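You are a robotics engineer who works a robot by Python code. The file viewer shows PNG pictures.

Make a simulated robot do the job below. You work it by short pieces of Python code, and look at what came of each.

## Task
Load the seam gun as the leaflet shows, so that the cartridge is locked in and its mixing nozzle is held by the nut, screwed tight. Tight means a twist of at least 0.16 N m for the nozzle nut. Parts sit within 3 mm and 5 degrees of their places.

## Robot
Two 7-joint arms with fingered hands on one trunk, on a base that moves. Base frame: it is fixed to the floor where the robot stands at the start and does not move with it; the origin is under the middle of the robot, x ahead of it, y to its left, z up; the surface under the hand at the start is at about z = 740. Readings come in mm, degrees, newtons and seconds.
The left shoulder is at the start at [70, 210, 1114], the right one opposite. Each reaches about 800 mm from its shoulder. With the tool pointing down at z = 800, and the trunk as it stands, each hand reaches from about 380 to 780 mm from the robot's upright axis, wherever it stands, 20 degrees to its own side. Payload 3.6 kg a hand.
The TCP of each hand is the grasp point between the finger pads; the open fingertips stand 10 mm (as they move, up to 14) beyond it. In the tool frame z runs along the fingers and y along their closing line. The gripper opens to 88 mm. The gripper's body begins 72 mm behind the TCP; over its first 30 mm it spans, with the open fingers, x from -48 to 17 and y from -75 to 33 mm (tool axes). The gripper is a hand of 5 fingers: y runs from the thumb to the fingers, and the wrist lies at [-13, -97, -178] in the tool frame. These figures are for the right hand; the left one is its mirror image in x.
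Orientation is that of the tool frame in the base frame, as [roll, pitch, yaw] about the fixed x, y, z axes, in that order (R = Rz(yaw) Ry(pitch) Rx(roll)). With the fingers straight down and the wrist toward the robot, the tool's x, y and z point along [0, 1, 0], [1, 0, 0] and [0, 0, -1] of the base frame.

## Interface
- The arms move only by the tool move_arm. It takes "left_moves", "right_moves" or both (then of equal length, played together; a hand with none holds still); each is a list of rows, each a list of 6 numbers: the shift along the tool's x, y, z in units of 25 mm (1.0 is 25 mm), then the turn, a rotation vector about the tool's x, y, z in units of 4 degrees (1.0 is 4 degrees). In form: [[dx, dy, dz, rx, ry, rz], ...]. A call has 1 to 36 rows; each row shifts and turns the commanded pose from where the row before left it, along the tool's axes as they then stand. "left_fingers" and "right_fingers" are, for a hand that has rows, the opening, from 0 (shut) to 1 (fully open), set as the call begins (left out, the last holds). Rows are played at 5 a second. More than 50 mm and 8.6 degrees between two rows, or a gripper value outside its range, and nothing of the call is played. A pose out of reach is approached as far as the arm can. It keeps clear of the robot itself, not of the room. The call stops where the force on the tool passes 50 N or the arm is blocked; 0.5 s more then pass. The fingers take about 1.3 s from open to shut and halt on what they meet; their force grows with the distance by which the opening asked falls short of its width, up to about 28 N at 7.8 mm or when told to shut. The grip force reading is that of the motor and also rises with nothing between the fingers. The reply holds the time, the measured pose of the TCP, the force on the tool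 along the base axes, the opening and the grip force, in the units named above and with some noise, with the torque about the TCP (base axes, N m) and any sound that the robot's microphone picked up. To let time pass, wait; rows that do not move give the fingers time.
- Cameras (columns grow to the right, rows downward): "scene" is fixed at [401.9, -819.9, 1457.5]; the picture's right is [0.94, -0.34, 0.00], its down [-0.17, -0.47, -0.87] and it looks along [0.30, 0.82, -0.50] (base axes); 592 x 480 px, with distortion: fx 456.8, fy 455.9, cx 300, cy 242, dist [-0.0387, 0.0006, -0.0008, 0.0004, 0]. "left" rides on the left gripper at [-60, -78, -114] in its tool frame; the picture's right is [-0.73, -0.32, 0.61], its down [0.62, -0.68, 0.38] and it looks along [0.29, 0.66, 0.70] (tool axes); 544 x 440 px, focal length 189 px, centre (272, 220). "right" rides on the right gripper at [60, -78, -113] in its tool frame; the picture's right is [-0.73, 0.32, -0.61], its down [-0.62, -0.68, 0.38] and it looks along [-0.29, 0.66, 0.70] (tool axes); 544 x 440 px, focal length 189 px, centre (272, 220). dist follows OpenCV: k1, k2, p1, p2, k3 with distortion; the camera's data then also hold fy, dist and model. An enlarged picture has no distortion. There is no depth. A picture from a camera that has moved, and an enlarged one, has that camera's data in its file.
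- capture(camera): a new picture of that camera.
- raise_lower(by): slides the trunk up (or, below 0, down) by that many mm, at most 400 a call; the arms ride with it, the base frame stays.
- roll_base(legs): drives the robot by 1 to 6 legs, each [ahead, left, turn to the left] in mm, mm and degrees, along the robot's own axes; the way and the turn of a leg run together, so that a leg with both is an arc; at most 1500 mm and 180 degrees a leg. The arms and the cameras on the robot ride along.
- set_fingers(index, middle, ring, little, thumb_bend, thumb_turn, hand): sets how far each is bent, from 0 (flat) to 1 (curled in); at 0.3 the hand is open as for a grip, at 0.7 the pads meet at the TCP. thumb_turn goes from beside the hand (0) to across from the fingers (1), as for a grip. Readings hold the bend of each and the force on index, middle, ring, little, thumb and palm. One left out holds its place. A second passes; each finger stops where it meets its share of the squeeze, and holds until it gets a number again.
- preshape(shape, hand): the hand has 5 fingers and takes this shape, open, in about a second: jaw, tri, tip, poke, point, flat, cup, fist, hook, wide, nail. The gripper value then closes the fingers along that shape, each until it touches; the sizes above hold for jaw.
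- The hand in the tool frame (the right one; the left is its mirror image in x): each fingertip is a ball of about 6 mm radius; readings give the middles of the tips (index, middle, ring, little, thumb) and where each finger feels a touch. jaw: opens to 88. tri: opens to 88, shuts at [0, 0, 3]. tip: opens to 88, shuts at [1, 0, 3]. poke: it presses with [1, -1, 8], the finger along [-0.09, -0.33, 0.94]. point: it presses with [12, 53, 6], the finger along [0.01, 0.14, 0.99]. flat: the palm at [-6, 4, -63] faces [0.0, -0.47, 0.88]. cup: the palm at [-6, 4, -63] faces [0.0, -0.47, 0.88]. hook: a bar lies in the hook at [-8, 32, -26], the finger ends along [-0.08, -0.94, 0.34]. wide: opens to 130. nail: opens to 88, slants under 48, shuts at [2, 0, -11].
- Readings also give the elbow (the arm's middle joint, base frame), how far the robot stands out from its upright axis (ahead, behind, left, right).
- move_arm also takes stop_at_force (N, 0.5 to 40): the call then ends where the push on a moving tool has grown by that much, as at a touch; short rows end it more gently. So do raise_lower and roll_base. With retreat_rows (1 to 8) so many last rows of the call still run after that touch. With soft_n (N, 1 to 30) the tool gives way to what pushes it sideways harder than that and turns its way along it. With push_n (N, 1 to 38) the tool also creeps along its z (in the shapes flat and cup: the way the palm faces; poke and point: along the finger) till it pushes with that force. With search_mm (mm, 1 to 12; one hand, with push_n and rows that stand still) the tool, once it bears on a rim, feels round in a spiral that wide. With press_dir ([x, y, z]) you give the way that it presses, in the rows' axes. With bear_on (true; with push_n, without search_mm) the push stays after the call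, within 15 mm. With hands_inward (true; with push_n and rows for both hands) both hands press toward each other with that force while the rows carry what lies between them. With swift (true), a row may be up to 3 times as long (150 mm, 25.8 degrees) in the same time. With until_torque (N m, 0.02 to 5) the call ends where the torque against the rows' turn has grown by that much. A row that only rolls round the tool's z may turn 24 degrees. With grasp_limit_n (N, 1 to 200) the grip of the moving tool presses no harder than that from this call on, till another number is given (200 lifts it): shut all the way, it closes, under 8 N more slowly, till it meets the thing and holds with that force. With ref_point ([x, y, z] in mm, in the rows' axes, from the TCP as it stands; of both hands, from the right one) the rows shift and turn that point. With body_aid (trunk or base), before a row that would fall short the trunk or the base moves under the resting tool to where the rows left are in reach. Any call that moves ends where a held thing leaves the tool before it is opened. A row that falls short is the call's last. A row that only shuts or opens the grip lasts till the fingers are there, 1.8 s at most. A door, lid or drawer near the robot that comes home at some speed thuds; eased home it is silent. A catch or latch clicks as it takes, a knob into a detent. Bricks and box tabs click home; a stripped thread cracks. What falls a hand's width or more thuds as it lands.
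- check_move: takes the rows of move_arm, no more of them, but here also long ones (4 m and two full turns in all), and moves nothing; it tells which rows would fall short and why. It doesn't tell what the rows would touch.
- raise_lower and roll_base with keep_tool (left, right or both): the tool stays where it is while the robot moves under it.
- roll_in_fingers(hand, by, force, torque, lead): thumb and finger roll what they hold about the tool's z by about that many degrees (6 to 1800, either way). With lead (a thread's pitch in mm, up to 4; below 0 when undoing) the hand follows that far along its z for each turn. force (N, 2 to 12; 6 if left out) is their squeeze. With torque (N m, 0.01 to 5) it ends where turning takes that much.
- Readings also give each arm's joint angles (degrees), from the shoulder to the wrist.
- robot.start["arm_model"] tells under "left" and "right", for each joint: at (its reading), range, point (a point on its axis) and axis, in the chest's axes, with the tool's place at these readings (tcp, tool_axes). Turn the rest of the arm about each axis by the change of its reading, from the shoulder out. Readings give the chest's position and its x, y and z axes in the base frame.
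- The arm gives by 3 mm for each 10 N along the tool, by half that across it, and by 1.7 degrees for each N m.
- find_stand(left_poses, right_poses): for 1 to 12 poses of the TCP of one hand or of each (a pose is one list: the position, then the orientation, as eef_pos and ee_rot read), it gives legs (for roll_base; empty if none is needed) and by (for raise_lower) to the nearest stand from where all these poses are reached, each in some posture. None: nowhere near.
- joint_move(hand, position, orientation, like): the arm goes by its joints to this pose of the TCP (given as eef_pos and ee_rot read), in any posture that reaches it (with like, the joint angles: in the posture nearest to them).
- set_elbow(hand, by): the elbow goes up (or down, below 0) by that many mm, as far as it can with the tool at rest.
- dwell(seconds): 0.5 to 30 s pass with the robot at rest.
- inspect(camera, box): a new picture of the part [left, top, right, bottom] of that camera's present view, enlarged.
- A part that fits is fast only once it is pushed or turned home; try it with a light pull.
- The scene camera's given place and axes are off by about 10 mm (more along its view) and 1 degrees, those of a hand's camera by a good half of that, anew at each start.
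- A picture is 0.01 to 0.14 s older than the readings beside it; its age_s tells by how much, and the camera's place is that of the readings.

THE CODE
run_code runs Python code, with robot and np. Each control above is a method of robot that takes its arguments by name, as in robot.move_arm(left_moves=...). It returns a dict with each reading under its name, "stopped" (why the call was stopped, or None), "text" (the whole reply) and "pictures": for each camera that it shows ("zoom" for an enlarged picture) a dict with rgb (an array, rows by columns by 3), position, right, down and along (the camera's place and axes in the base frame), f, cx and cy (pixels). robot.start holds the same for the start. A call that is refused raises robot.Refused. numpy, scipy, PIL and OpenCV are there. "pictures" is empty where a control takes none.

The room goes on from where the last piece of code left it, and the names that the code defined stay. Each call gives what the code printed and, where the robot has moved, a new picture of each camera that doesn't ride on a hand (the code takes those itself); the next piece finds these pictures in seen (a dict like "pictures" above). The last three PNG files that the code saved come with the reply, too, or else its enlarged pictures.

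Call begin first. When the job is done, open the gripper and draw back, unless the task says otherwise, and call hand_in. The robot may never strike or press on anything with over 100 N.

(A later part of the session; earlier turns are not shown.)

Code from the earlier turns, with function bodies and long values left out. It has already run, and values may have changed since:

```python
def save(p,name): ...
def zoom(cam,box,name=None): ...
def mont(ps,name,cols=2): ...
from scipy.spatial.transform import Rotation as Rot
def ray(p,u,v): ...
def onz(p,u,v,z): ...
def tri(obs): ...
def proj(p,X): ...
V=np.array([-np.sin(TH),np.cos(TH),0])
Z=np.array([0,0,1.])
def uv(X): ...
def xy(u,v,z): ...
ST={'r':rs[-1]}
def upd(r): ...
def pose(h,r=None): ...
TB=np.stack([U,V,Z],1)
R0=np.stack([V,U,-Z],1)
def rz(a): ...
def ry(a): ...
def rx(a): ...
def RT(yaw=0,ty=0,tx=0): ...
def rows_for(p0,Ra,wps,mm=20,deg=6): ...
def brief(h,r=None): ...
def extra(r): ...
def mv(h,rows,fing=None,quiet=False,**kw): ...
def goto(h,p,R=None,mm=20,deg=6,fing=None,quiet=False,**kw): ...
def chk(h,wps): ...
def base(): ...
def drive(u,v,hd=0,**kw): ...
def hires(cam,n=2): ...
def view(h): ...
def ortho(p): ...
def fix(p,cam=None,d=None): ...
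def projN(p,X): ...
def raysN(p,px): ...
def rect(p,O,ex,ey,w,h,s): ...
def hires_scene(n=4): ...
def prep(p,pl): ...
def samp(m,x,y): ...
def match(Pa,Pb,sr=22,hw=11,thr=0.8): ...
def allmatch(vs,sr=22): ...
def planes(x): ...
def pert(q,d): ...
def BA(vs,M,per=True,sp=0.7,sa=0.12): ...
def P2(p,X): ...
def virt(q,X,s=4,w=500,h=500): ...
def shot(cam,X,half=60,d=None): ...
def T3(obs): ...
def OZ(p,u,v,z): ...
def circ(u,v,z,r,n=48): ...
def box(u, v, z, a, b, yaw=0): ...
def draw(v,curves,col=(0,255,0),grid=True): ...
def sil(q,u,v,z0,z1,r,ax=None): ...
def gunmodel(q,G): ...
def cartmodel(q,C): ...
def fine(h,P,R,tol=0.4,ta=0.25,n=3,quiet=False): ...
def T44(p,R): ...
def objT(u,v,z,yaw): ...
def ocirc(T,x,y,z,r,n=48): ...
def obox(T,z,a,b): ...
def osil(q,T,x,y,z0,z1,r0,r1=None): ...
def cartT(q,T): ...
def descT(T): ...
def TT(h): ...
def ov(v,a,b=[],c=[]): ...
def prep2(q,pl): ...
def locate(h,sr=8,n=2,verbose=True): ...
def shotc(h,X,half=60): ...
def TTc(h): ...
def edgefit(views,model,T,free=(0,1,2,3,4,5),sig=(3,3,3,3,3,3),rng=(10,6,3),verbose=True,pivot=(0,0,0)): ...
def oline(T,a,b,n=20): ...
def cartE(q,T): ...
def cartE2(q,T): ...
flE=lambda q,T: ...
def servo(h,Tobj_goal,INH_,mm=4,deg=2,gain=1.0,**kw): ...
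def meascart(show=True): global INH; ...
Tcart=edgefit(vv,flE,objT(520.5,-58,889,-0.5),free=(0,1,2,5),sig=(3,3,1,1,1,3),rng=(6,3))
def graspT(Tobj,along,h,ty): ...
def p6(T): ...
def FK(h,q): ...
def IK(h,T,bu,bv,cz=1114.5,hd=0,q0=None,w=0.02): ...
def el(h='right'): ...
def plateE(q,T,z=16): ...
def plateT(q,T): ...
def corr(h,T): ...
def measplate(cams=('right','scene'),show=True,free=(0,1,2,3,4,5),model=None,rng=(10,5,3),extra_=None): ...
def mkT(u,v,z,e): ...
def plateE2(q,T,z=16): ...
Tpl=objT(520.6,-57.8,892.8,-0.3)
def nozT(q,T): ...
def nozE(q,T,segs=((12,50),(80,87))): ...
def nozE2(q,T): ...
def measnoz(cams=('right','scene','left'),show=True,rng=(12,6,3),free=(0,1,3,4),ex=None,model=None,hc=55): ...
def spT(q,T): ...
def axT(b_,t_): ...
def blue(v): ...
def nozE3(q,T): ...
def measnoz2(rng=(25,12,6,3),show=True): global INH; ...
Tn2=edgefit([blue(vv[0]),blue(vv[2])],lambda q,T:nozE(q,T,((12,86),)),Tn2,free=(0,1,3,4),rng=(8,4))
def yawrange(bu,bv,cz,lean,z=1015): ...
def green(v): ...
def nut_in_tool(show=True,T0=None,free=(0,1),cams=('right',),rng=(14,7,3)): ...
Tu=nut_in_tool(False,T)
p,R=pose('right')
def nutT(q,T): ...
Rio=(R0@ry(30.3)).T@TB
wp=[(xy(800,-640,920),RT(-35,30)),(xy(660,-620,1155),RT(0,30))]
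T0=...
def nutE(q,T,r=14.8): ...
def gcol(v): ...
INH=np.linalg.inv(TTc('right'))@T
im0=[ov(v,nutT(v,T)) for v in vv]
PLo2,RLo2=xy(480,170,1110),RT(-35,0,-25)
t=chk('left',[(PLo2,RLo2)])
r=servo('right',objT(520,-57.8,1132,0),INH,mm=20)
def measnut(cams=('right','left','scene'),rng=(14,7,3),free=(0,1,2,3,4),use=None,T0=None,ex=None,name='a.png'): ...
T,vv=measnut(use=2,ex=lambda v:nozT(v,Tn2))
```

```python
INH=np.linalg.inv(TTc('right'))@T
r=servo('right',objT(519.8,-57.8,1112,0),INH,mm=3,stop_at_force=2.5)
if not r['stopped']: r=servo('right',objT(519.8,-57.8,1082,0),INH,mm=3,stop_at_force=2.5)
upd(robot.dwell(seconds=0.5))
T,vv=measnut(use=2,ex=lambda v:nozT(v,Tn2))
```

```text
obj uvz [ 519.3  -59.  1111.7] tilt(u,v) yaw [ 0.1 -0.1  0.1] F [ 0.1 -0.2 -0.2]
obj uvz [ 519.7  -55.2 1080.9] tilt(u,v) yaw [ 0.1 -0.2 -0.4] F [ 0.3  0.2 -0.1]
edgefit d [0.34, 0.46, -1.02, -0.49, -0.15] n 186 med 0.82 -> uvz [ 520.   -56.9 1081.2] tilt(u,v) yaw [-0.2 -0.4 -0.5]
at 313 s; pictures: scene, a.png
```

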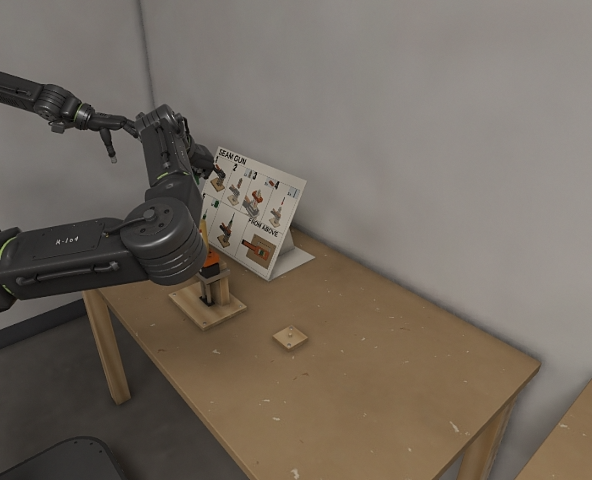

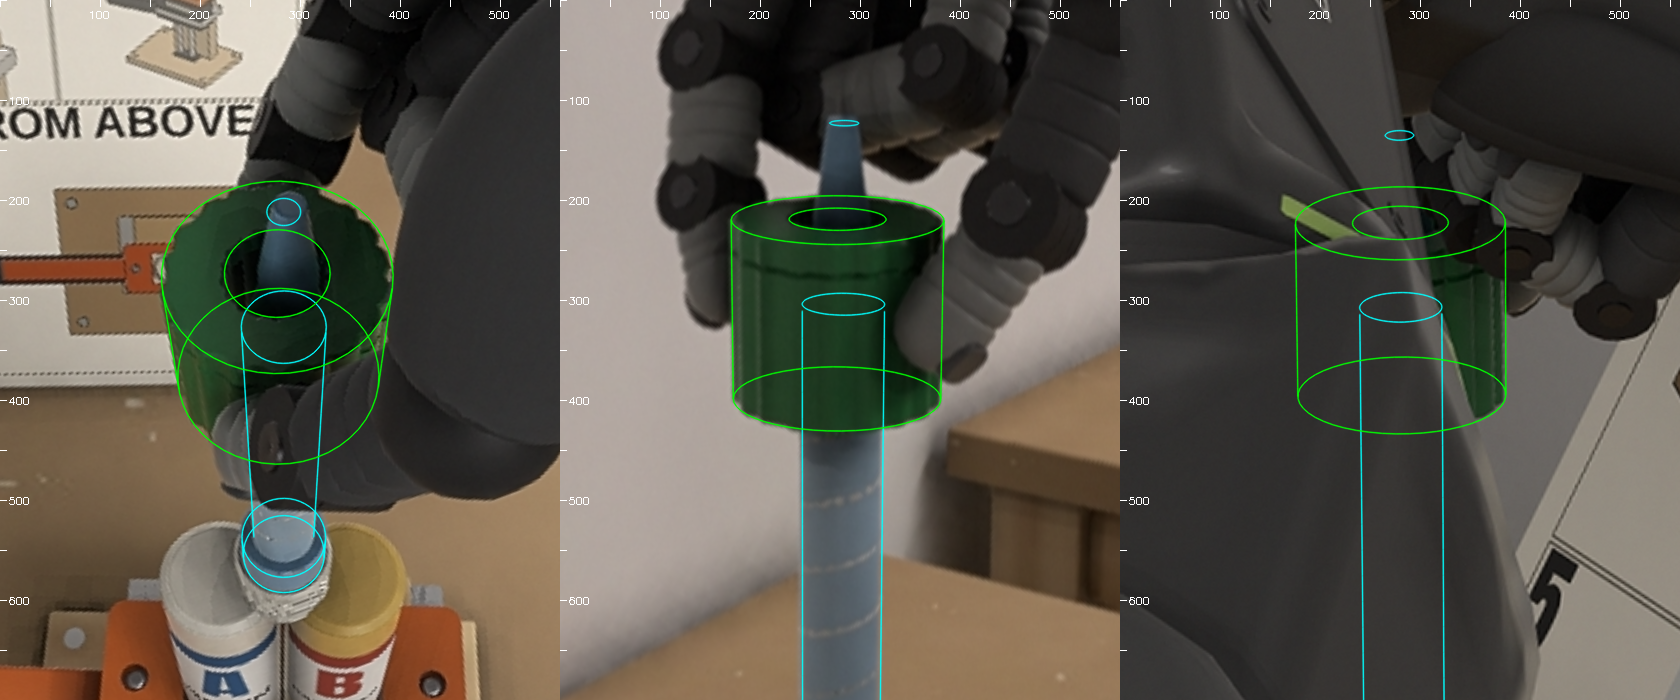

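```python
INH=np.linalg.inv(TTc('right'))@T
AX=np.array([520.2,-58.2])
def step_to(z,g=0.6,mm=2.5,stop=3):
    To=TTc('right')@INH; c=uv(To[:3,3]); tgt=c[:2]+g*(AX-c[:2]); yaw=Rot.from_matrix(TB.T@To[:3,:3]).as_euler('xyz',degrees=True)[2]
    return servo('right',objT(tgt[0],tgt[1],z,yaw),INH,mm=mm,stop_at_force=stop)
for z in (1076,1064,1050,1036,1022):
    r=step_to(z)
    if r['stopped']: break
upd(robot.dwell(seconds=0.5)); brief('right')
T,vv=measnut(use=2,ex=lambda v:nozT(v,Tn2))
```

```text
obj uvz [ 520.4  -58.7 1077.3] tilt(u,v) yaw [ 0.1  0.2 -0.5] F [ 0.3 -0.   0.1]
obj uvz [ 519.9  -58.5 1064.7] tilt(u,v) yaw [-0.3 -0.2 -0.5] F [ 0.2 -0.2  0.4]
obj uvz [ 518.3  -58.2 1050. ] tilt(u,v) yaw [ 0.1  0.3 -0.4] F [ 0.1 -0.3 -0.6]
obj uvz [ 519.   -58.6 1036.4] tilt(u,v) yaw [ 0.1  0.3 -0.5] F [-0.3  0.1 -0.1]
obj uvz [ 521.   -57.8 1021. ] tilt(u,v) yaw [ 0.1 -0.2 -0.4] F [ 0.1 -0.2  0.1]
right uvz [ 520.1  -56.  1039.3] rot(u,v,z) [29.7 -1.1 -0.3] F [-0.9 -0.1 -0.4] M [-0.01, 0.0, -0.04] w 23.6 ff [8.3, 0.0, 0.1, 0.0, 8.4, 0.0] stop None
edgefit d [0.67, -0.74, 0.85, 0.1, 0.81] n 148 med 0.87 -> uvz [ 520.9  -57.  1020.4] tilt(u,v) yaw [ 0.1  0.6 -0.4]
at 322 s; pictures: scene, a.png
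```

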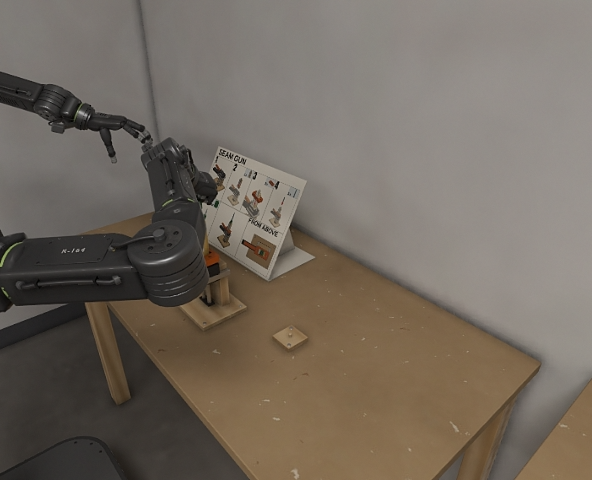

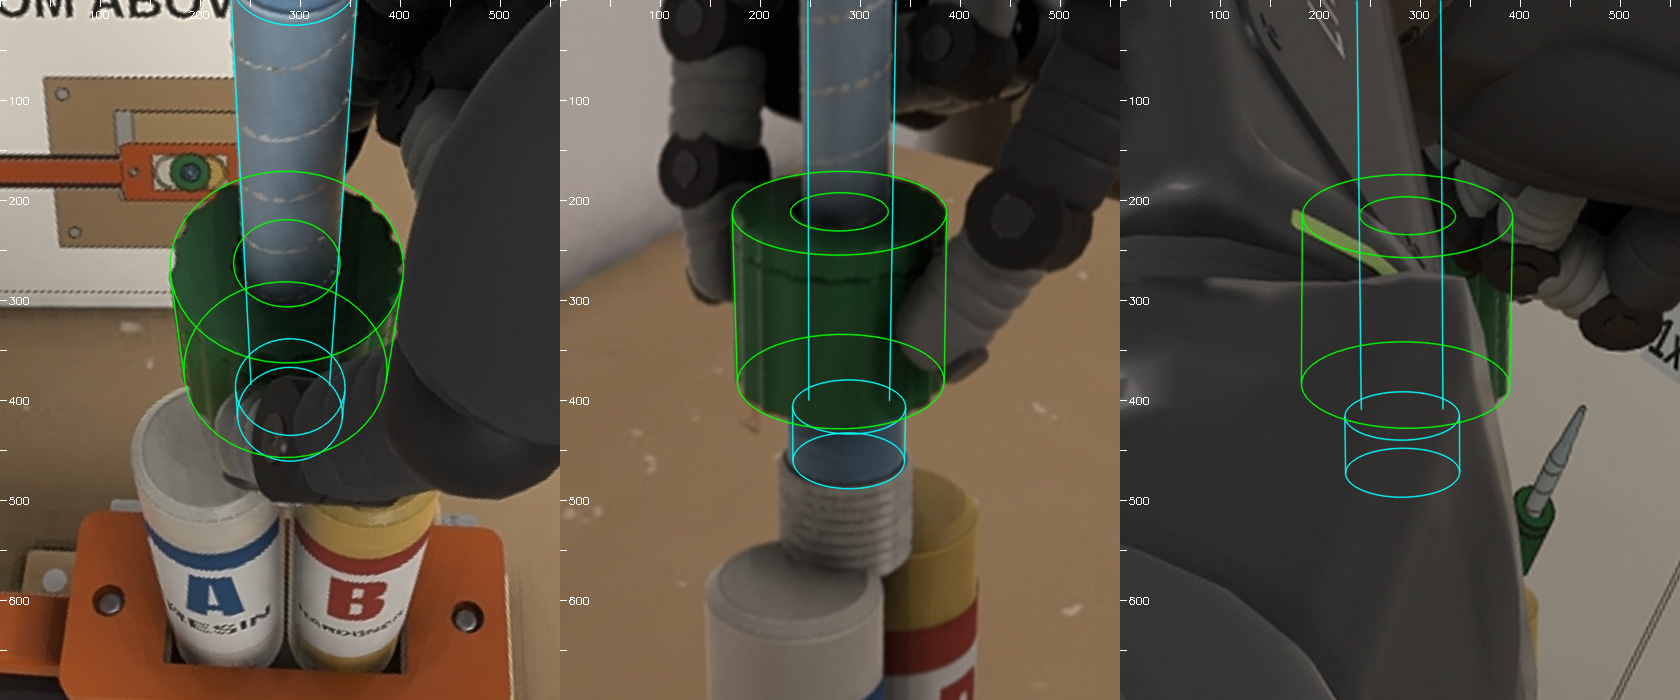

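```python
INH=np.linalg.inv(TTc('right'))@T; AX=np.array([520.5,-57.9])
r=step_to(1011,mm=1.5)
if not r['stopped']: r=step_to(993,mm=1.0,stop=3)
extra(r); upd(robot.dwell(seconds=0.5)); brief('right')
T,vv=measnut(use=2,ex=lambda v:nozT(v,Tn2))
```

```text
obj uvz [ 521.   -57.5 1011.7] tilt(u,v) yaw [-0.1 -0.3 -0.3] F [-0.1 -0.1 -0.3]
STOP stopped in row 13 (right hand): the force on the tool changed by as much as was asked; the commanded pose now lies on the row's line, as far along as the tool got
obj uvz [ 520.7  -56.5 1002.9] tilt(u,v) yaw [ 0.2  0.3 -0.3] F [-0.4 -1.   0.5]
  >> right joints allow a turn about the tool's z of: [110.0, -120.0] | stopped in row 13 (right hand): the force on the tool changed by as much as was asked; the commanded pose now lies on the row's line, as far along as the tool got
right uvz [ 519.7  -55.5 1021.8] rot(u,v,z) [29.7 -1.5 -0.2] F [-0.5 -1.1  1.3] M [-0.02, 0.02, 0.02] w 25.6 ff [9.0, 0.0, 0.0, 0.0, 9.4, 0.0] stop None
edgefit d [0.41, 0.64, 1.03, -0.7, 1.78] n 162 med 0.78 -> uvz [ 520.7  -57.  1003. ] tilt(u,v) yaw [-0.5  2.  -0.2]
at 328 s; pictures: scene, a.png
```

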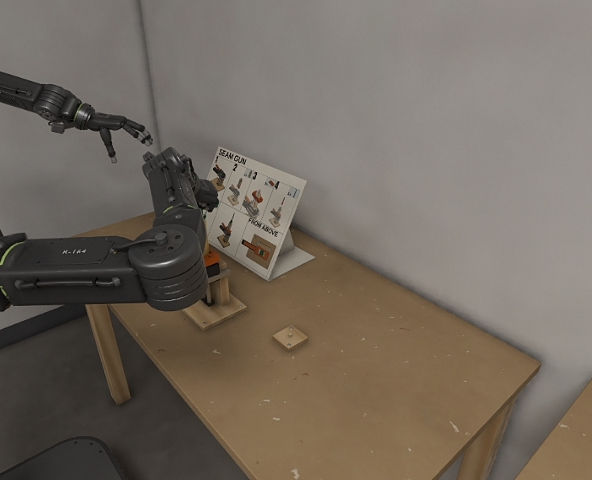

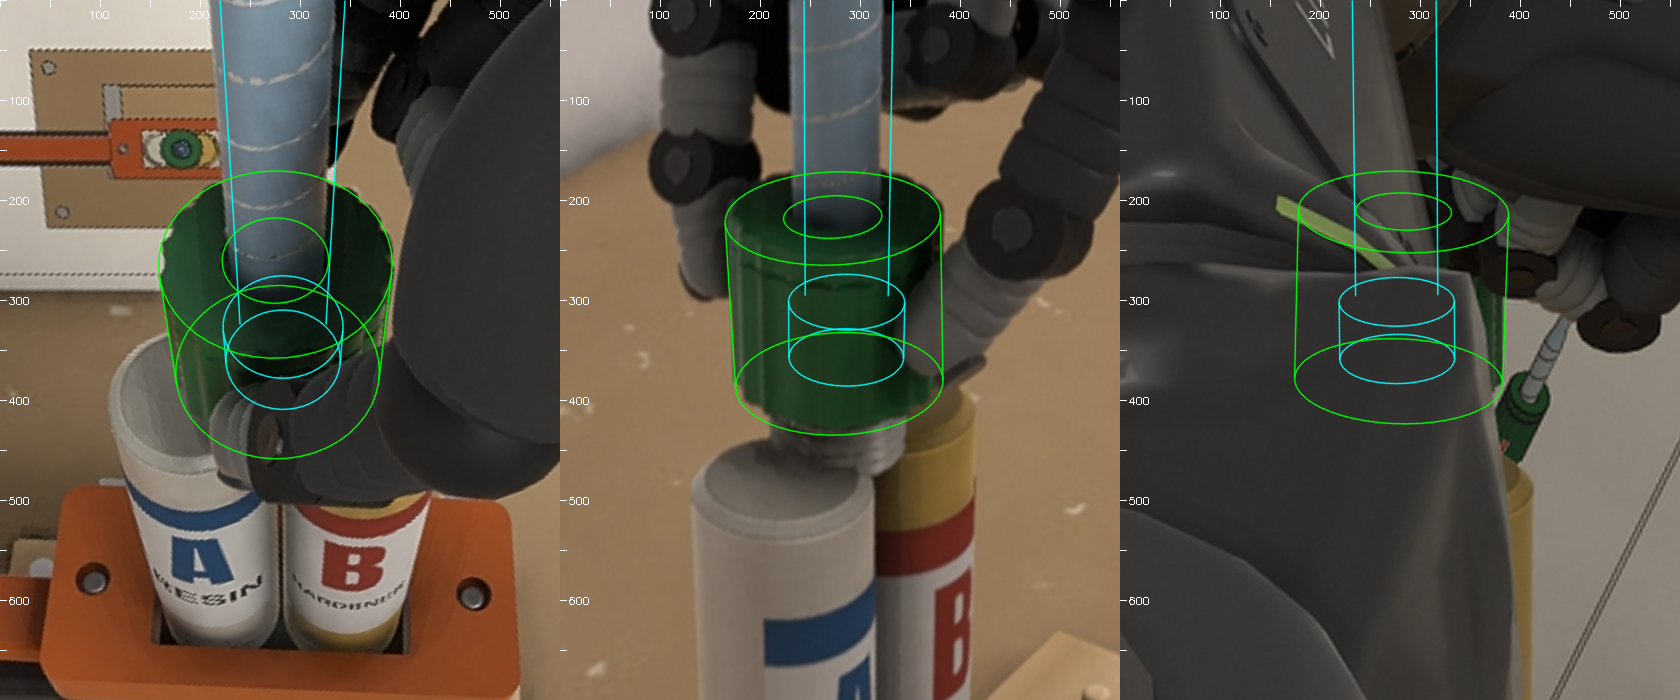

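```python
INH=np.linalg.inv(TTc('right'))@T
Rio=(R0@ry(30)).T@TB; IDE=T44(np.array([0.2,0.0,2.6])-18.5*Rio[:,2],Rio)
def hyaw():
    R=pose('right')[1]; y=TB.T@R[:,1]; return np.degrees(np.arctan2(y[1],y[0]))
def toolP(psi,z,ax=None):
    ax=AX if ax is None else ax
    return corr('right',objT(ax[0],ax[1],z,psi)@np.linalg.inv(IDE))
def arc_rows(psi1,z0,z1,deg=6):
    psi0=hyaw(); n=int(np.ceil(abs(psi1-psi0)/deg)); p,R=pose('right')
    P0,_=toolP(psi0,z0); off=p-P0
    wps=[]
    for k in range(1,n+1):
        P,Rk=toolP(psi0+(psi1-psi0)*k/n,z0+(z1-z0)*k/n); wps.append((P+off*max(0,1-k/min(n,6)),Rk))
    return rows_for(p,R,wps,30,8.4)
def nutz(): return (TTc('right')@IDE)[2,3]
print(hyaw(),nutz(),descT(TTc('right')@IDE))
for a in (-70,-60,60,75):
    print(a,robot.check_move(right_moves=arc_rows(a,1003,1003))['text'].split('\n')[0])
z=nutz(); rows=arc_rows(-55,z,z,4)
dn=[float(a) for a in pose('right')[1].T@(-Z)]
r=mv('right',rows+[[0]*6]*2,push_n=3,press_dir=dn,until_torque=0.12); el(); print(hyaw(),nutz(),r.get('right_mean force'),r['right_fingertips'])
T,vv=measnut(use=2,ex=lambda v:nozT(v,Tn2))
```

```text
-0.24246626924433493 1000.087887344387 uvz [ 519.2  -55.6 1000.1] tilt(u,v) yaw [-0.3 -1.5 -0.2]
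-70 every row is in reach
-60 every row is in reach
60 every row is in reach
75 every row is in reach
right uvz [ 520.5  -56.1 1020.2] rot(u,v,z) [ 30.2  -0.1 -55.1] F [-0.3  1.8  2.9] M [0.02, -0.02, 0.05] w 25.8 ff [8.2, 0.1, 0.0, 0.0, 9.4, 0.0] stop None
  >> right joints allow a turn about the tool's z of: [60.0, -360.0]
   elbow [ 308.7 -302.6 1276.3] [126.1, 24.7, -117.9, 118.9, 69.4, -82.0, 159.1]
-55.0503020328155 998.4934363727921 [-0.5, 0.06, 2.78] [[1.1, 17.9, 2.7], [-6.4, -1.6, -49.5], [-21.2, -3.6, -54.9], [-30.5, -4.1, -58.9], [0.2, -18.3, 2.7]]
edgefit d [-0.26, 0.0, 1.88, -1.4, 0.38] n 143 med 0.93 -> uvz [ 519.4  -56.7 1003.8] tilt(u,v) yaw [ -1.5   3.9 -55. ]
at 331 s; pictures: scene, a.png
```

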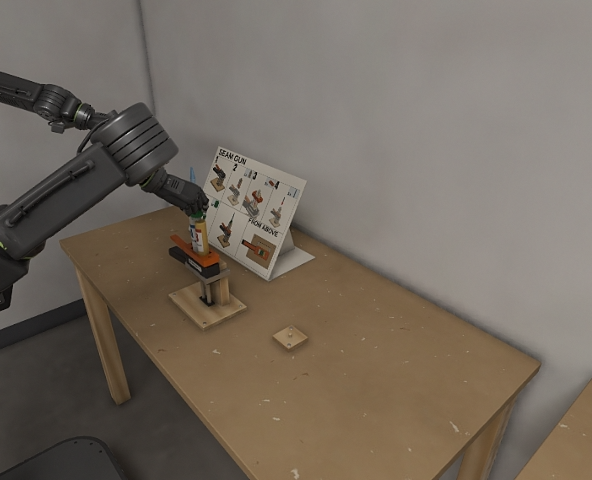

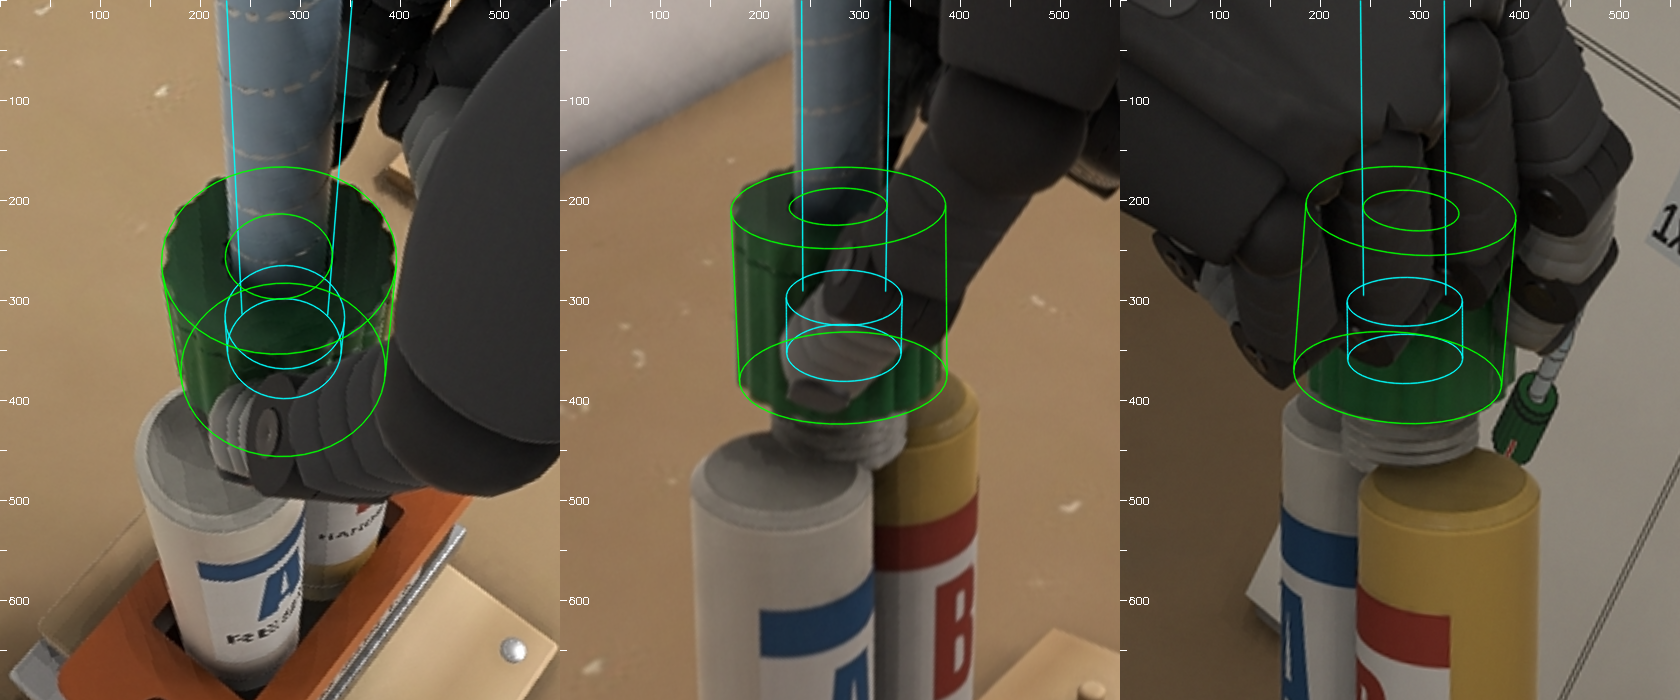

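```python
mv('right',[[0]*6]*5,0.53,quiet=True)
r=mv('right',arc_rows(5,nutz(),1003.5,7)+[[0]*6]*2); el()
upd(robot.dwell(seconds=0.5))
Tnut=objT(520.5,-57.9,1003.3,0)
T,vv=measnut(use=2,T0=Tnut,ex=lambda v:nozT(v,Tn2),rng=(8,4,3))
```

```text
right uvz [ 522.8  -60.4 1024.5] rot(u,v,z) [29.8 -0.1  4.9] F [-0.3 -0.4 -0.2] M [0.02, -0.01, -0.01] w 46.4 ff [0.0, 0.0, 0.0, 0.1, 0.0, 0.0] stop None
  >> right joints allow a turn about the tool's z of: [110.0, -20.0]
   elbow [ 262.3 -397.9 1244.4] [127.1, 45.3, -124.6, 115.3, 82.7, -33.1, 82.2]
edgefit d [-0.45, 0.16, 0.82, 0.12, 0.09] n 177 med 0.99 -> uvz [ 520.   -57.7 1004.1] tilt(u,v) yaw [0.1 0.1 0. ]
at 336 s; pictures: scene, a.png
```

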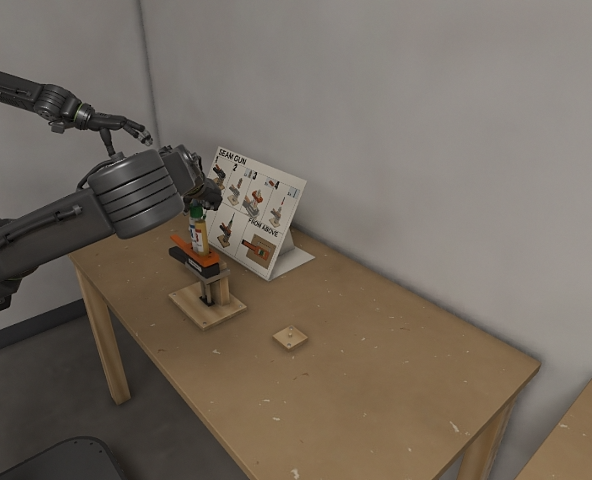

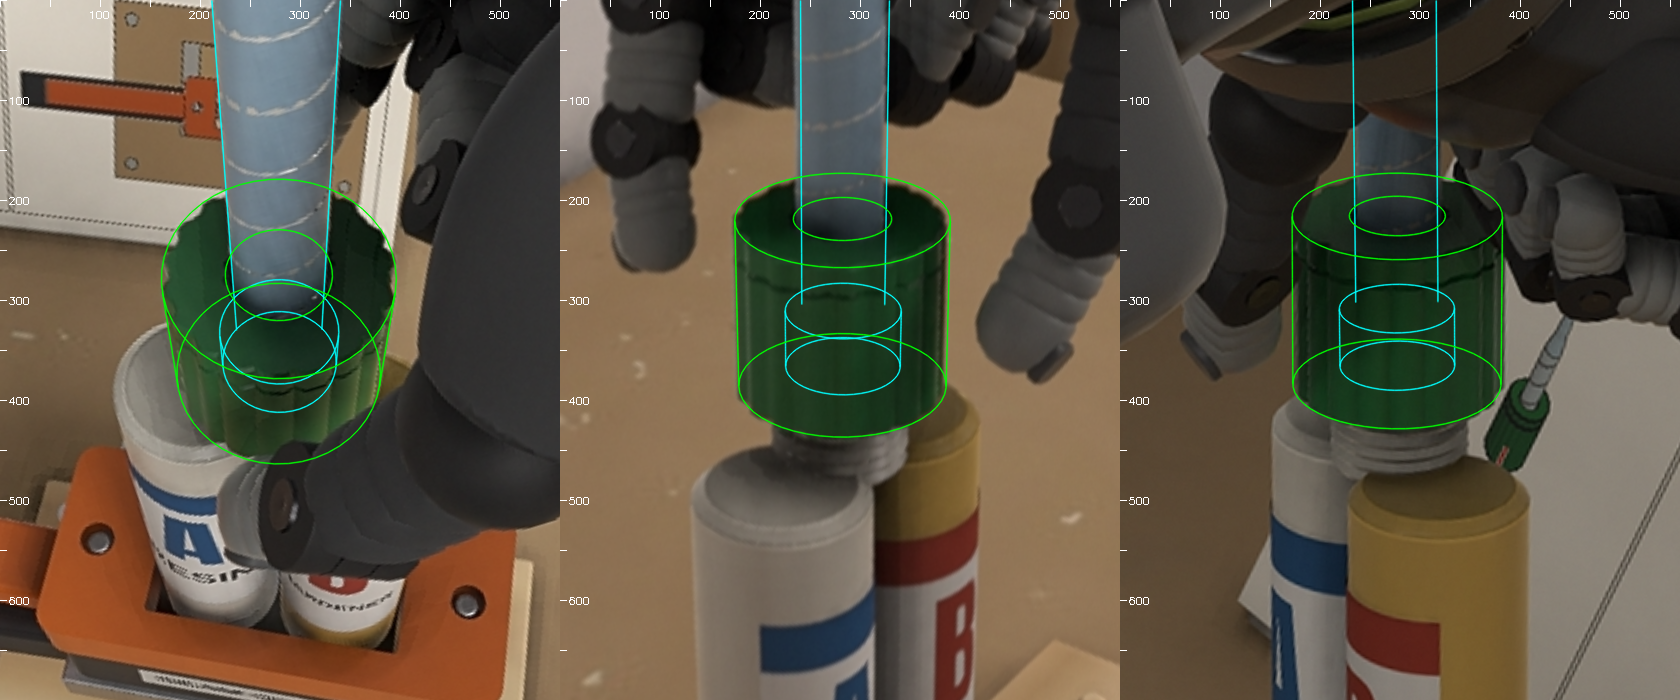

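```python
AX=np.array([520.2,-57.8]); NZ=1004.0; TOT=55.
def dmean(n=6):
    M=[];F=[]
    for i in range(n):
        r=upd(robot.dwell(seconds=0.5)); M.append(r['right_moment']); F.append(r['right_mean force'])
    return TB.T@np.mean(M,0),TB.T@np.mean(F,0)
def centre(psi,z,n=3,tol=0.9):
    for i in range(n):
        P,R=toolP(psi,z); p,Rm=pose('right'); e=P-p
        if np.linalg.norm(e)<tol: break
        mv('right',rows_for(p,Rm,[(p+0.8*e,R)],5,3)+[[0]*6]*2,quiet=True)
    P,R=toolP(psi,z); return uv(P-pose('right')[0])
def back(psi,z):
    r=mv('right',arc_rows(psi,nutz(),z,8)+[[0]*6]*2,quiet=True)
    if r['stopped']: print('STOP back',r['stopped'])
    return r
def stroke(hi=70,lo=-45,grip=10,push=2.5,tq=0.12,deg=6):
    global TOT
    r=back(hi,NZ)
    if r['stopped']: return r
    locate('right',verbose=False); e=centre(hi,NZ)
    r=mv('right',[[0]*6]*5,0.0,grasp_limit_n=grip,quiet=True); f0=r['right_finger forces']; F0=TB.T@np.array(r['right_mean force'])
    a0=hyaw(); z=nutz(); dn=[float(a) for a in pose('right')[1].T@(-Z)]
    kw=dict(push_n=push,press_dir=dn) if push else {}
    r=mv('right',arc_rows(lo,z,z-(0 if push else 0.6),deg)+[[0]*6]*2,until_torque=tq,quiet=True,**kw); a1=hyaw(); TOT+=a0-a1
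    snd=[l for l in r['text'].split('\n') if 'heard' in l or 'short' in l]
    print('cen',e,'grip',f0[0],f0[4],'F0',F0,'| %.0f -> %.0f tot %.0f'%(a0,a1,TOT),'dz %.1f'%(nutz()-z),'F',TB.T@np.array(r['right_wrist_force']),'Mz',r['right_moment'][2],'ff',r['right_finger forces'][0],r['right_finger forces'][4],snd,r['stopped'])
    return r
def release(): return mv('right',[[0]*6]*4,0.53,quiet=True)
def look(psi=10):
    global NZ
    back(psi,NZ); upd(robot.dwell(seconds=0.5))
    T,vv=measnut(use=2,T0=objT(AX[0],AX[1],NZ-0.7,0),ex=lambda v:nozT(v,Tn2),rng=(14,7,4,3)); NZ=T[2,3]; return T
for i in range(3):
    r=stroke()
    if r['stopped']: break
    release()
if not r['stopped']: T=look()
```

```text
cen [ 2.2  0.2 -0.1] grip 9.7 8.8 F0 [0.1 0.3 0.2] | 70 -> -45 tot 170 dz -2.2 F [0.4 0.1 3.2] Mz 0.06 ff 9.8 10.2 [] None
cen [ 0.4 -0.6  0.1] grip 9.4 9.2 F0 [-0.1  0.1  0.2] | 70 -> -45 tot 285 dz -0.5 F [ 0.6 -0.   2.6] Mz 0.06 ff 10.5 10.0 [] None
cen [0.6 1.  1.2] grip 10.2 9.3 F0 [-0.   0.5  0.1] | 70 -> -45 tot 400 dz -0.6 F [ 0.6 -0.2  3.1] Mz 0.03 ff 10.6 9.9 [] None
edgefit d [0.66, -0.2, -1.64, 0.34, 0.32] n 155 med 0.78 -> uvz [ 520.8  -57.9 1001.7] tilt(u,v) yaw [0.3 0.3 0. ]
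at 380 s; pictures: scene, a.png
```

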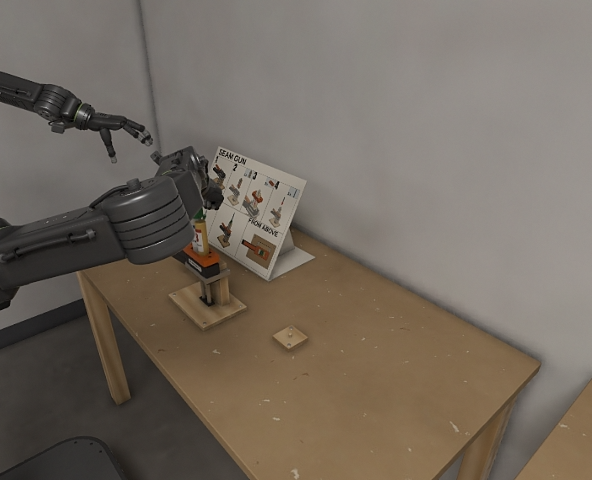

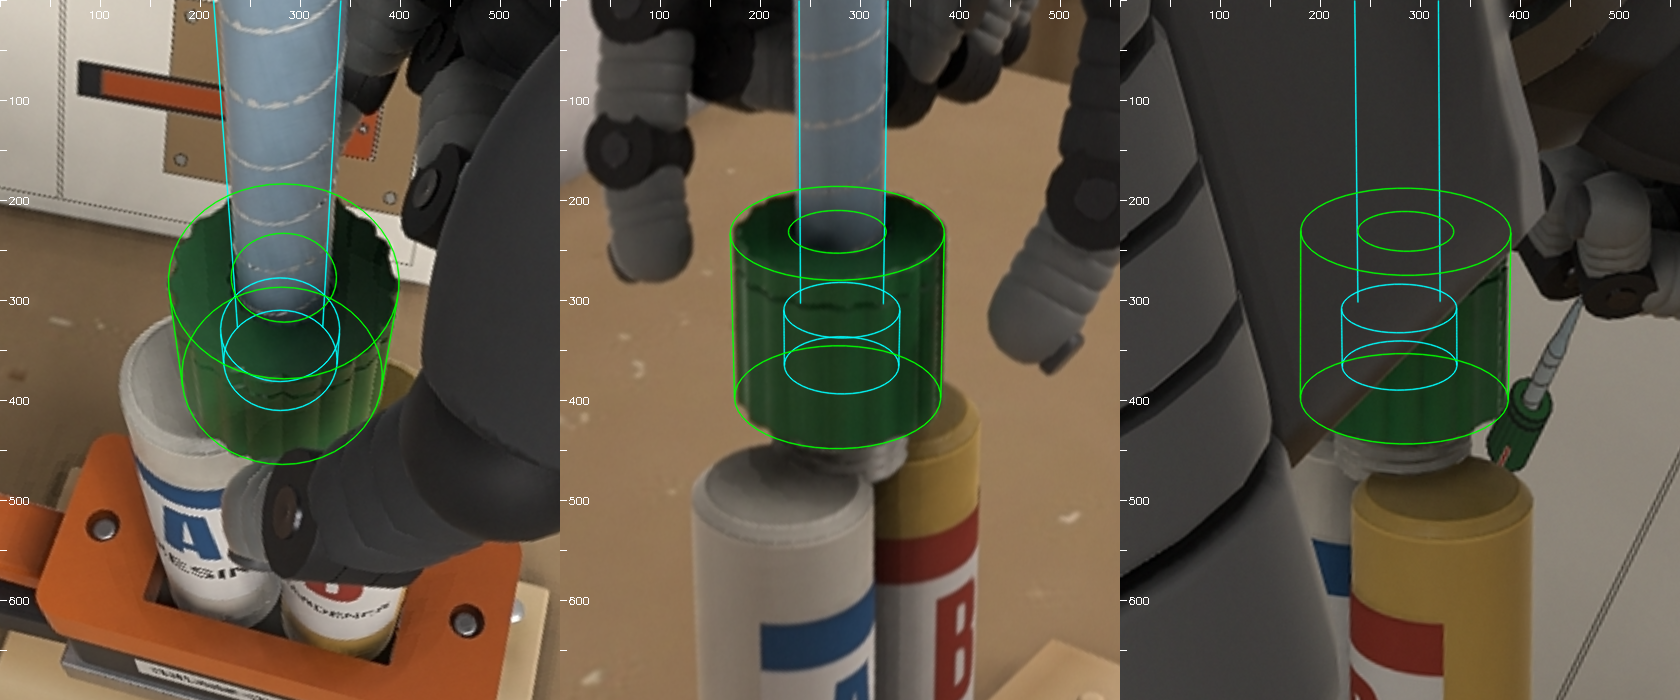

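```python
AX=np.array([520.5,-57.8])
for i in range(5):
    r=stroke(push=2)
    if r['stopped']: break
    NZ-=0.7; release()
if not r['stopped']: T=look()
```

```text
cen [ 1.4  0.4 -0. ] grip 8.8 8.0 F0 [-0.2  0.6  0.1] | 70 -> -45 tot 515 dz -1.2 F [1.3 0.5 1.9] Mz 0.06 ff 8.9 8.5 ['heard: pop'] None
cen [-0.6  0.5 -0.2] grip 9.2 9.1 F0 [-0.1  0.1  0. ] | 70 -> -45 tot 629 dz -1.3 F [ 1.5 -0.8  2.9] Mz 0.03 ff 11.0 9.5 [] None
cen [-0.1 -0.1  0.1] grip 8.8 8.8 F0 [ 0.  -0.2  0. ] | 70 -> -45 tot 745 dz -1.3 F [ 0.7 -0.9  2. ] Mz 0.0 ff 9.6 9.4 [] None
cen [ 0.7  1.5 -2. ] grip 9.4 9.0 F0 [-0.1  0.3  0.4] | 70 -> -45 tot 860 dz -1.6 F [ 1.  -1.6  3.8] Mz 0.04 ff 10.6 9.2 [] None
cen [-0.2 -0.1 -0.4] grip 9.5 9.3 F0 [-0.1  0.3  0.2] | 70 -> -45 tot 975 dz -1.5 F [ 1.  -0.3  3.8] Mz 0.06 ff 10.8 9.8 [] None
edgefit d [-0.29, 0.01, 0.96, 0.33, 2.55] n 176 med 0.99 -> uvz [519.5 -57.7 998.4] tilt(u,v) yaw [0.3 2.6 0. ]
at 452 s; pictures: scene, a.png
```

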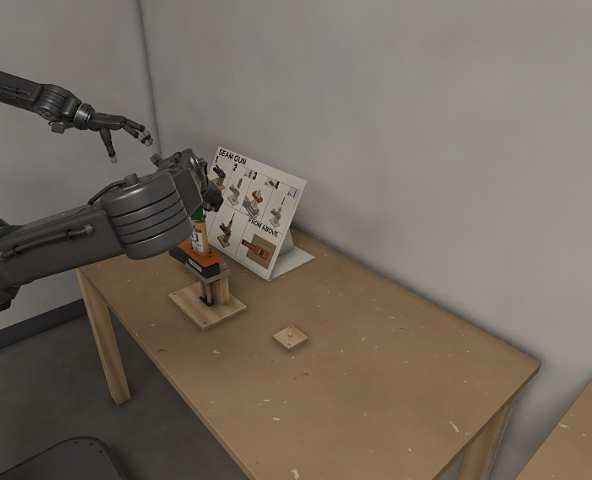

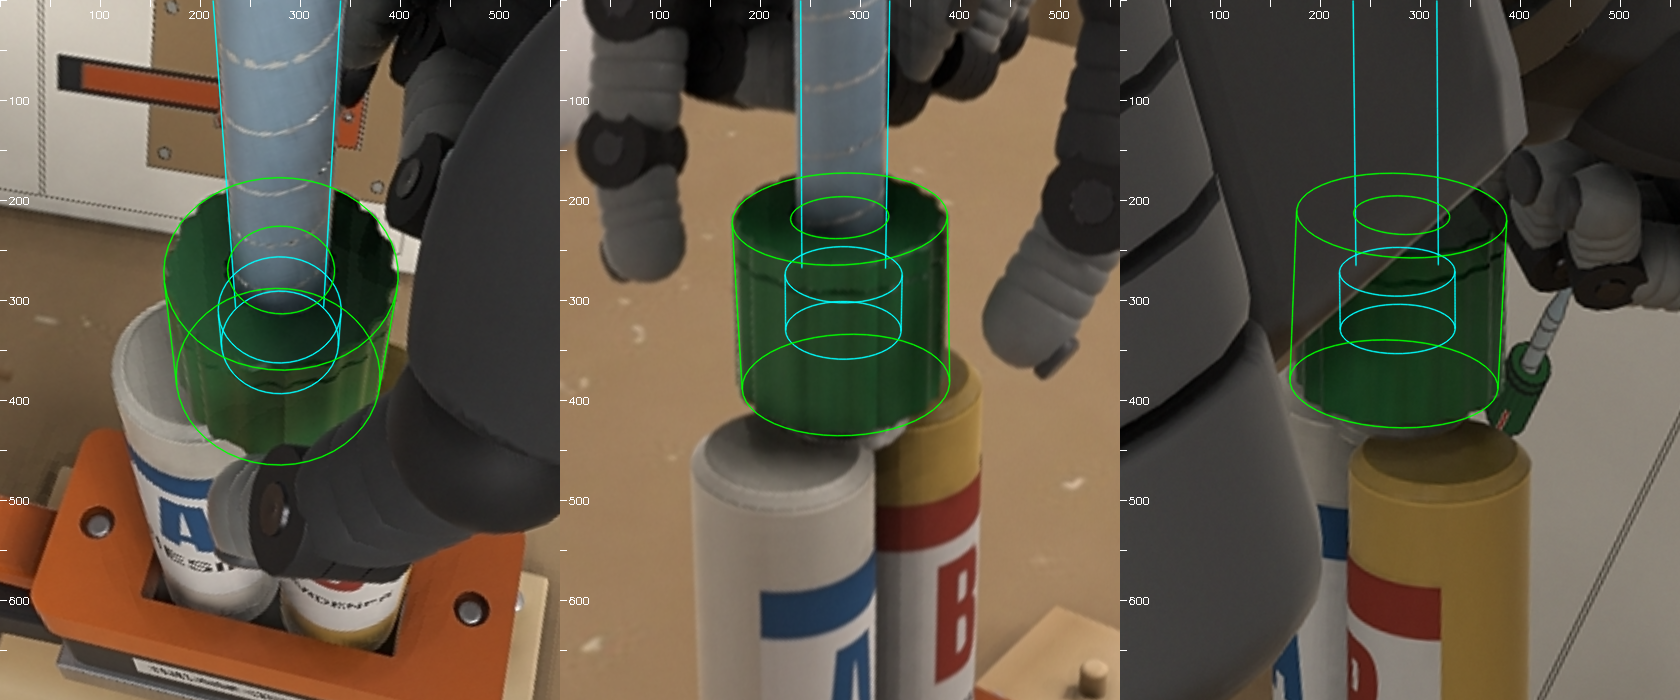

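```python
Xp=Tpl[:3,3]+Z*10
vv=[virt(shotc(h,Xp,70),Xp,6,820,700) for h in ('right','left','scene')]
def plateE3(q,T,z=16):
    c=np.linalg.inv(T)@np.append(q['position'],1)
    cs=[oline(T,[-22,-44,0],[-22,44,0],30),oline(T,[-22,-44,z],[-22,44,z],30),oline(T,[-13.6,-26,z],[-13.6,26,z])]
    if c[1]>-100: cs+=[ocirc(T,0,41,z,3.5,24),oline(T,[-17,50,z],[17,50,z],14)]
    if c[1]<100: cs+=[ocirc(T,0,-41,z,3.5,24),oline(T,[-17,-50,z],[17,-50,z],14)]
    return cs
Tq=edgefit(vv,plateE3,Tpl,rng=(8,4,3))
mont([ov(v,plateT(v,Tpl)+[obox(Tpl,0,50,22)]) for v in vv],'a.png',3)
Xv=xy(520,-58,1040)
v2=[virt(shotc(h,Xv,100),Xv,4.5,500,900) for h in ('right','left','scene')]
mont([ov(v,nozT(v,Tn2),cartT(v,Tcart)) for v in v2],'b.png',3)
```

```text
edgefit d [-0.03, 0.01, -0.35, 0.05, 0.17, 0.22] n 381 med 0.48 -> uvz [520.6 -57.8 892.5] tilt(u,v) yaw [ 0.   0.2 -0.1]
at 452 s; pictures: b.png
```

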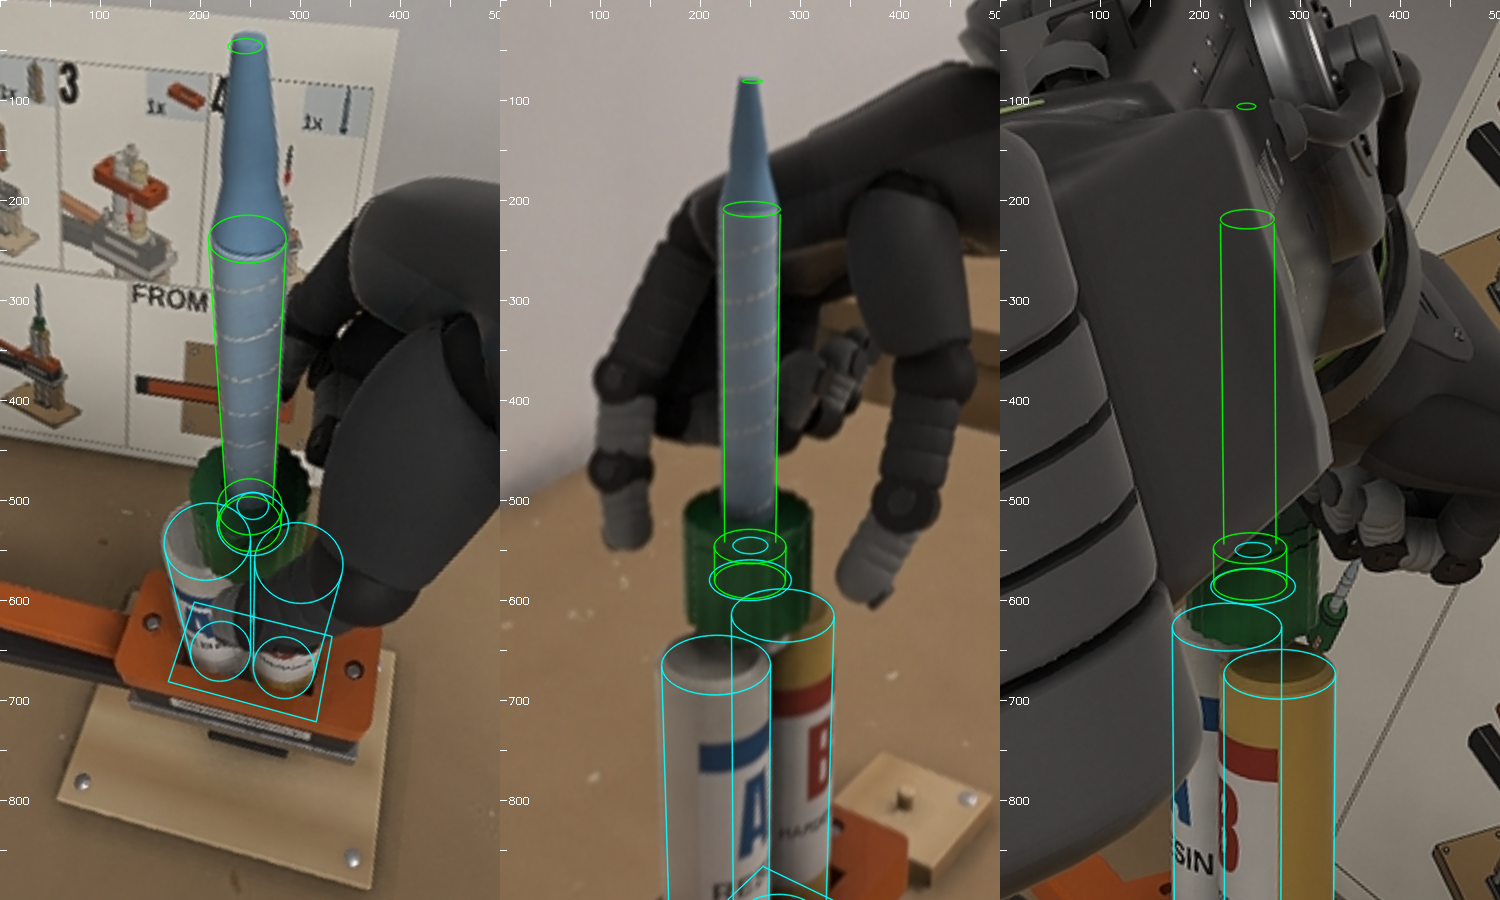

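```python
SND=[]
def upd(r):
    if 'right_eef_pos' in r: ST['r']=r
    for l in r['text'].split('\n'):
        if 'heard' in l: SND.append((r.get('time_s'),l)); print('   SOUND',r.get('time_s'),l)
    return r
p,R=pose('right'); hz=R[:,2].copy(); hz[2]=0; hz/=np.linalg.norm(hz)
goto('right',p-hz*45+Z*3,mm=6,stop_at_force=3); goto('right',xy(522,-175,1010),RT(0,23),mm=12,deg=4)
upd(robot.preshape(shape='tri',hand='right'))
goto('right',xy(522,-150,930),RT(-0.3,23),mm=12,fing=0.75)
upd(robot.dwell(seconds=0.5)); locate('right')
Tg=graspT(Tpl,-35,15,23); P,R=corr('right',Tg)
goto('right',P+Z*15-V*10,R,mm=6,stop_at_force=3); goto('right',P,R,mm=3,stop_at_force=3); el()
r=mv('right',[[0]*6]*8,0.0,grasp_limit_n=6); r=mv('right',[[0]*6]*3,0.0,grasp_limit_n=15); print(r['right_mean force'],r.get('right_touch'))
def platez():
    locate('left',verbose=False); Xp=Tpl[:3,3]+Z*10
    vl=virt(shotc('left',Xp,70),Xp,6,820,700); T=edgefit([vl],plateE2,Tpl,free=(2,3),rng=(12,6,3)); mont([ov(vl,plateT(vl,Tpl))],'a.png',1); return T
platez()
```

```text
right uvz [ 528.5 -103.2 1020.8] rot(u,v,z) [29.9 -0.4  9.6] F [-0.2  0.4 -0.7] M [-0.01, 0.01, -0.04] w 46.0 ff [0.0, 0.0, 0.1, 0.0, 0.0, 0.1] stop None
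  >> right joints allow a turn about the tool's z of: [100.0, -100.0]
right uvz [ 523.4 -176.1 1011.2] rot(u,v,z) [22.8  0.2  0.3] F [ 0.4  0.2 -0.1] M [0.02, 0.03, 0.0] w 46.0 ff [0.0, 0.1, 0.0, 0.0, 0.1, 0.0] stop None
  >> right joints allow a turn about the tool's z of: [100.0, -110.0]
right uvz [ 519.3 -149.   929.6] rot(u,v,z) [23.2 -0.1 -0.2] F [ 0.8  0.5 -0.5] M [0.01, -0.0, 0.01] w 67.6 ff [0.0, 0.0, 0.0, 0.1, 0.1, 0.0] stop None
  >> right joints allow a turn about the tool's z of: [120.0, -20.0]
locate right n 506 374 med px 0.1 dpos [-0.8  0.5 -0.6] drot [0.05, 0.02, 0.04]
right uvz [ 523.  -103.1  921.9] rot(u,v,z) [23.2 -0.1 -0.2] F [-0.3  0.1 -0.2] M [0.01, -0.01, 0.02] w 68.0 ff [0.0, 0.0, 0.0, 0.0, 0.0, 0.0] stop None
  >> right joints allow a turn about the tool's z of: [120.0, -30.0]
right uvz [520.5 -93.2 909.9] rot(u,v,z) [22.7  0.3 -0.7] F [-0.4  0.1 -0.1] M [0.03, -0.01, 0.02] w 68.0 ff [0.0, 0.1, 0.0, 0.1, 0.1, 0.0] stop None
  >> right joints allow a turn about the tool's z of: [120.0, -30.0]
   elbow [ 282.3 -410.7 1168.5] [108.2, 49.1, -120.0, 118.7, 53.7, -42.2, 97.3]
right uvz [520.8 -93.2 909.8] rot(u,v,z) [22.7  0.3 -0.7] F [ 1.9 -0.9  0.6] M [0.03, -0.06, 0.01] w 39.5 ff [3.1, 3.5, 0.1, 0.0, 4.9, 0.0] stop None
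  >> right joints allow a turn about the tool's z of: [120.0, -30.0]
right uvz [520.9 -93.2 909.8] rot(u,v,z) [22.7  0.3 -0.7] F [1.3 0.9 0.3] M [0.0, -0.04, -0.01] w 37.4 ff [7.3, 7.7, 0.0, 0.0, 13.2, 0.0] stop None
  >> right joints allow a turn about the tool's z of: [120.0, -30.0]
[1.84, 0.61, -0.49] [[7.0, 21.5, 3.4], [-7.4, 21.3, 2.9], None, None, [0.0, -22.5, 1.5]]
edgefit d [-0.78, 0.27] n 123 med 0.49 -> uvz [520.6 -57.8 892. ] tilt(u,v) yaw [ 0.3  0.  -0.3]
at 468 s; pictures: scene, a.png
```

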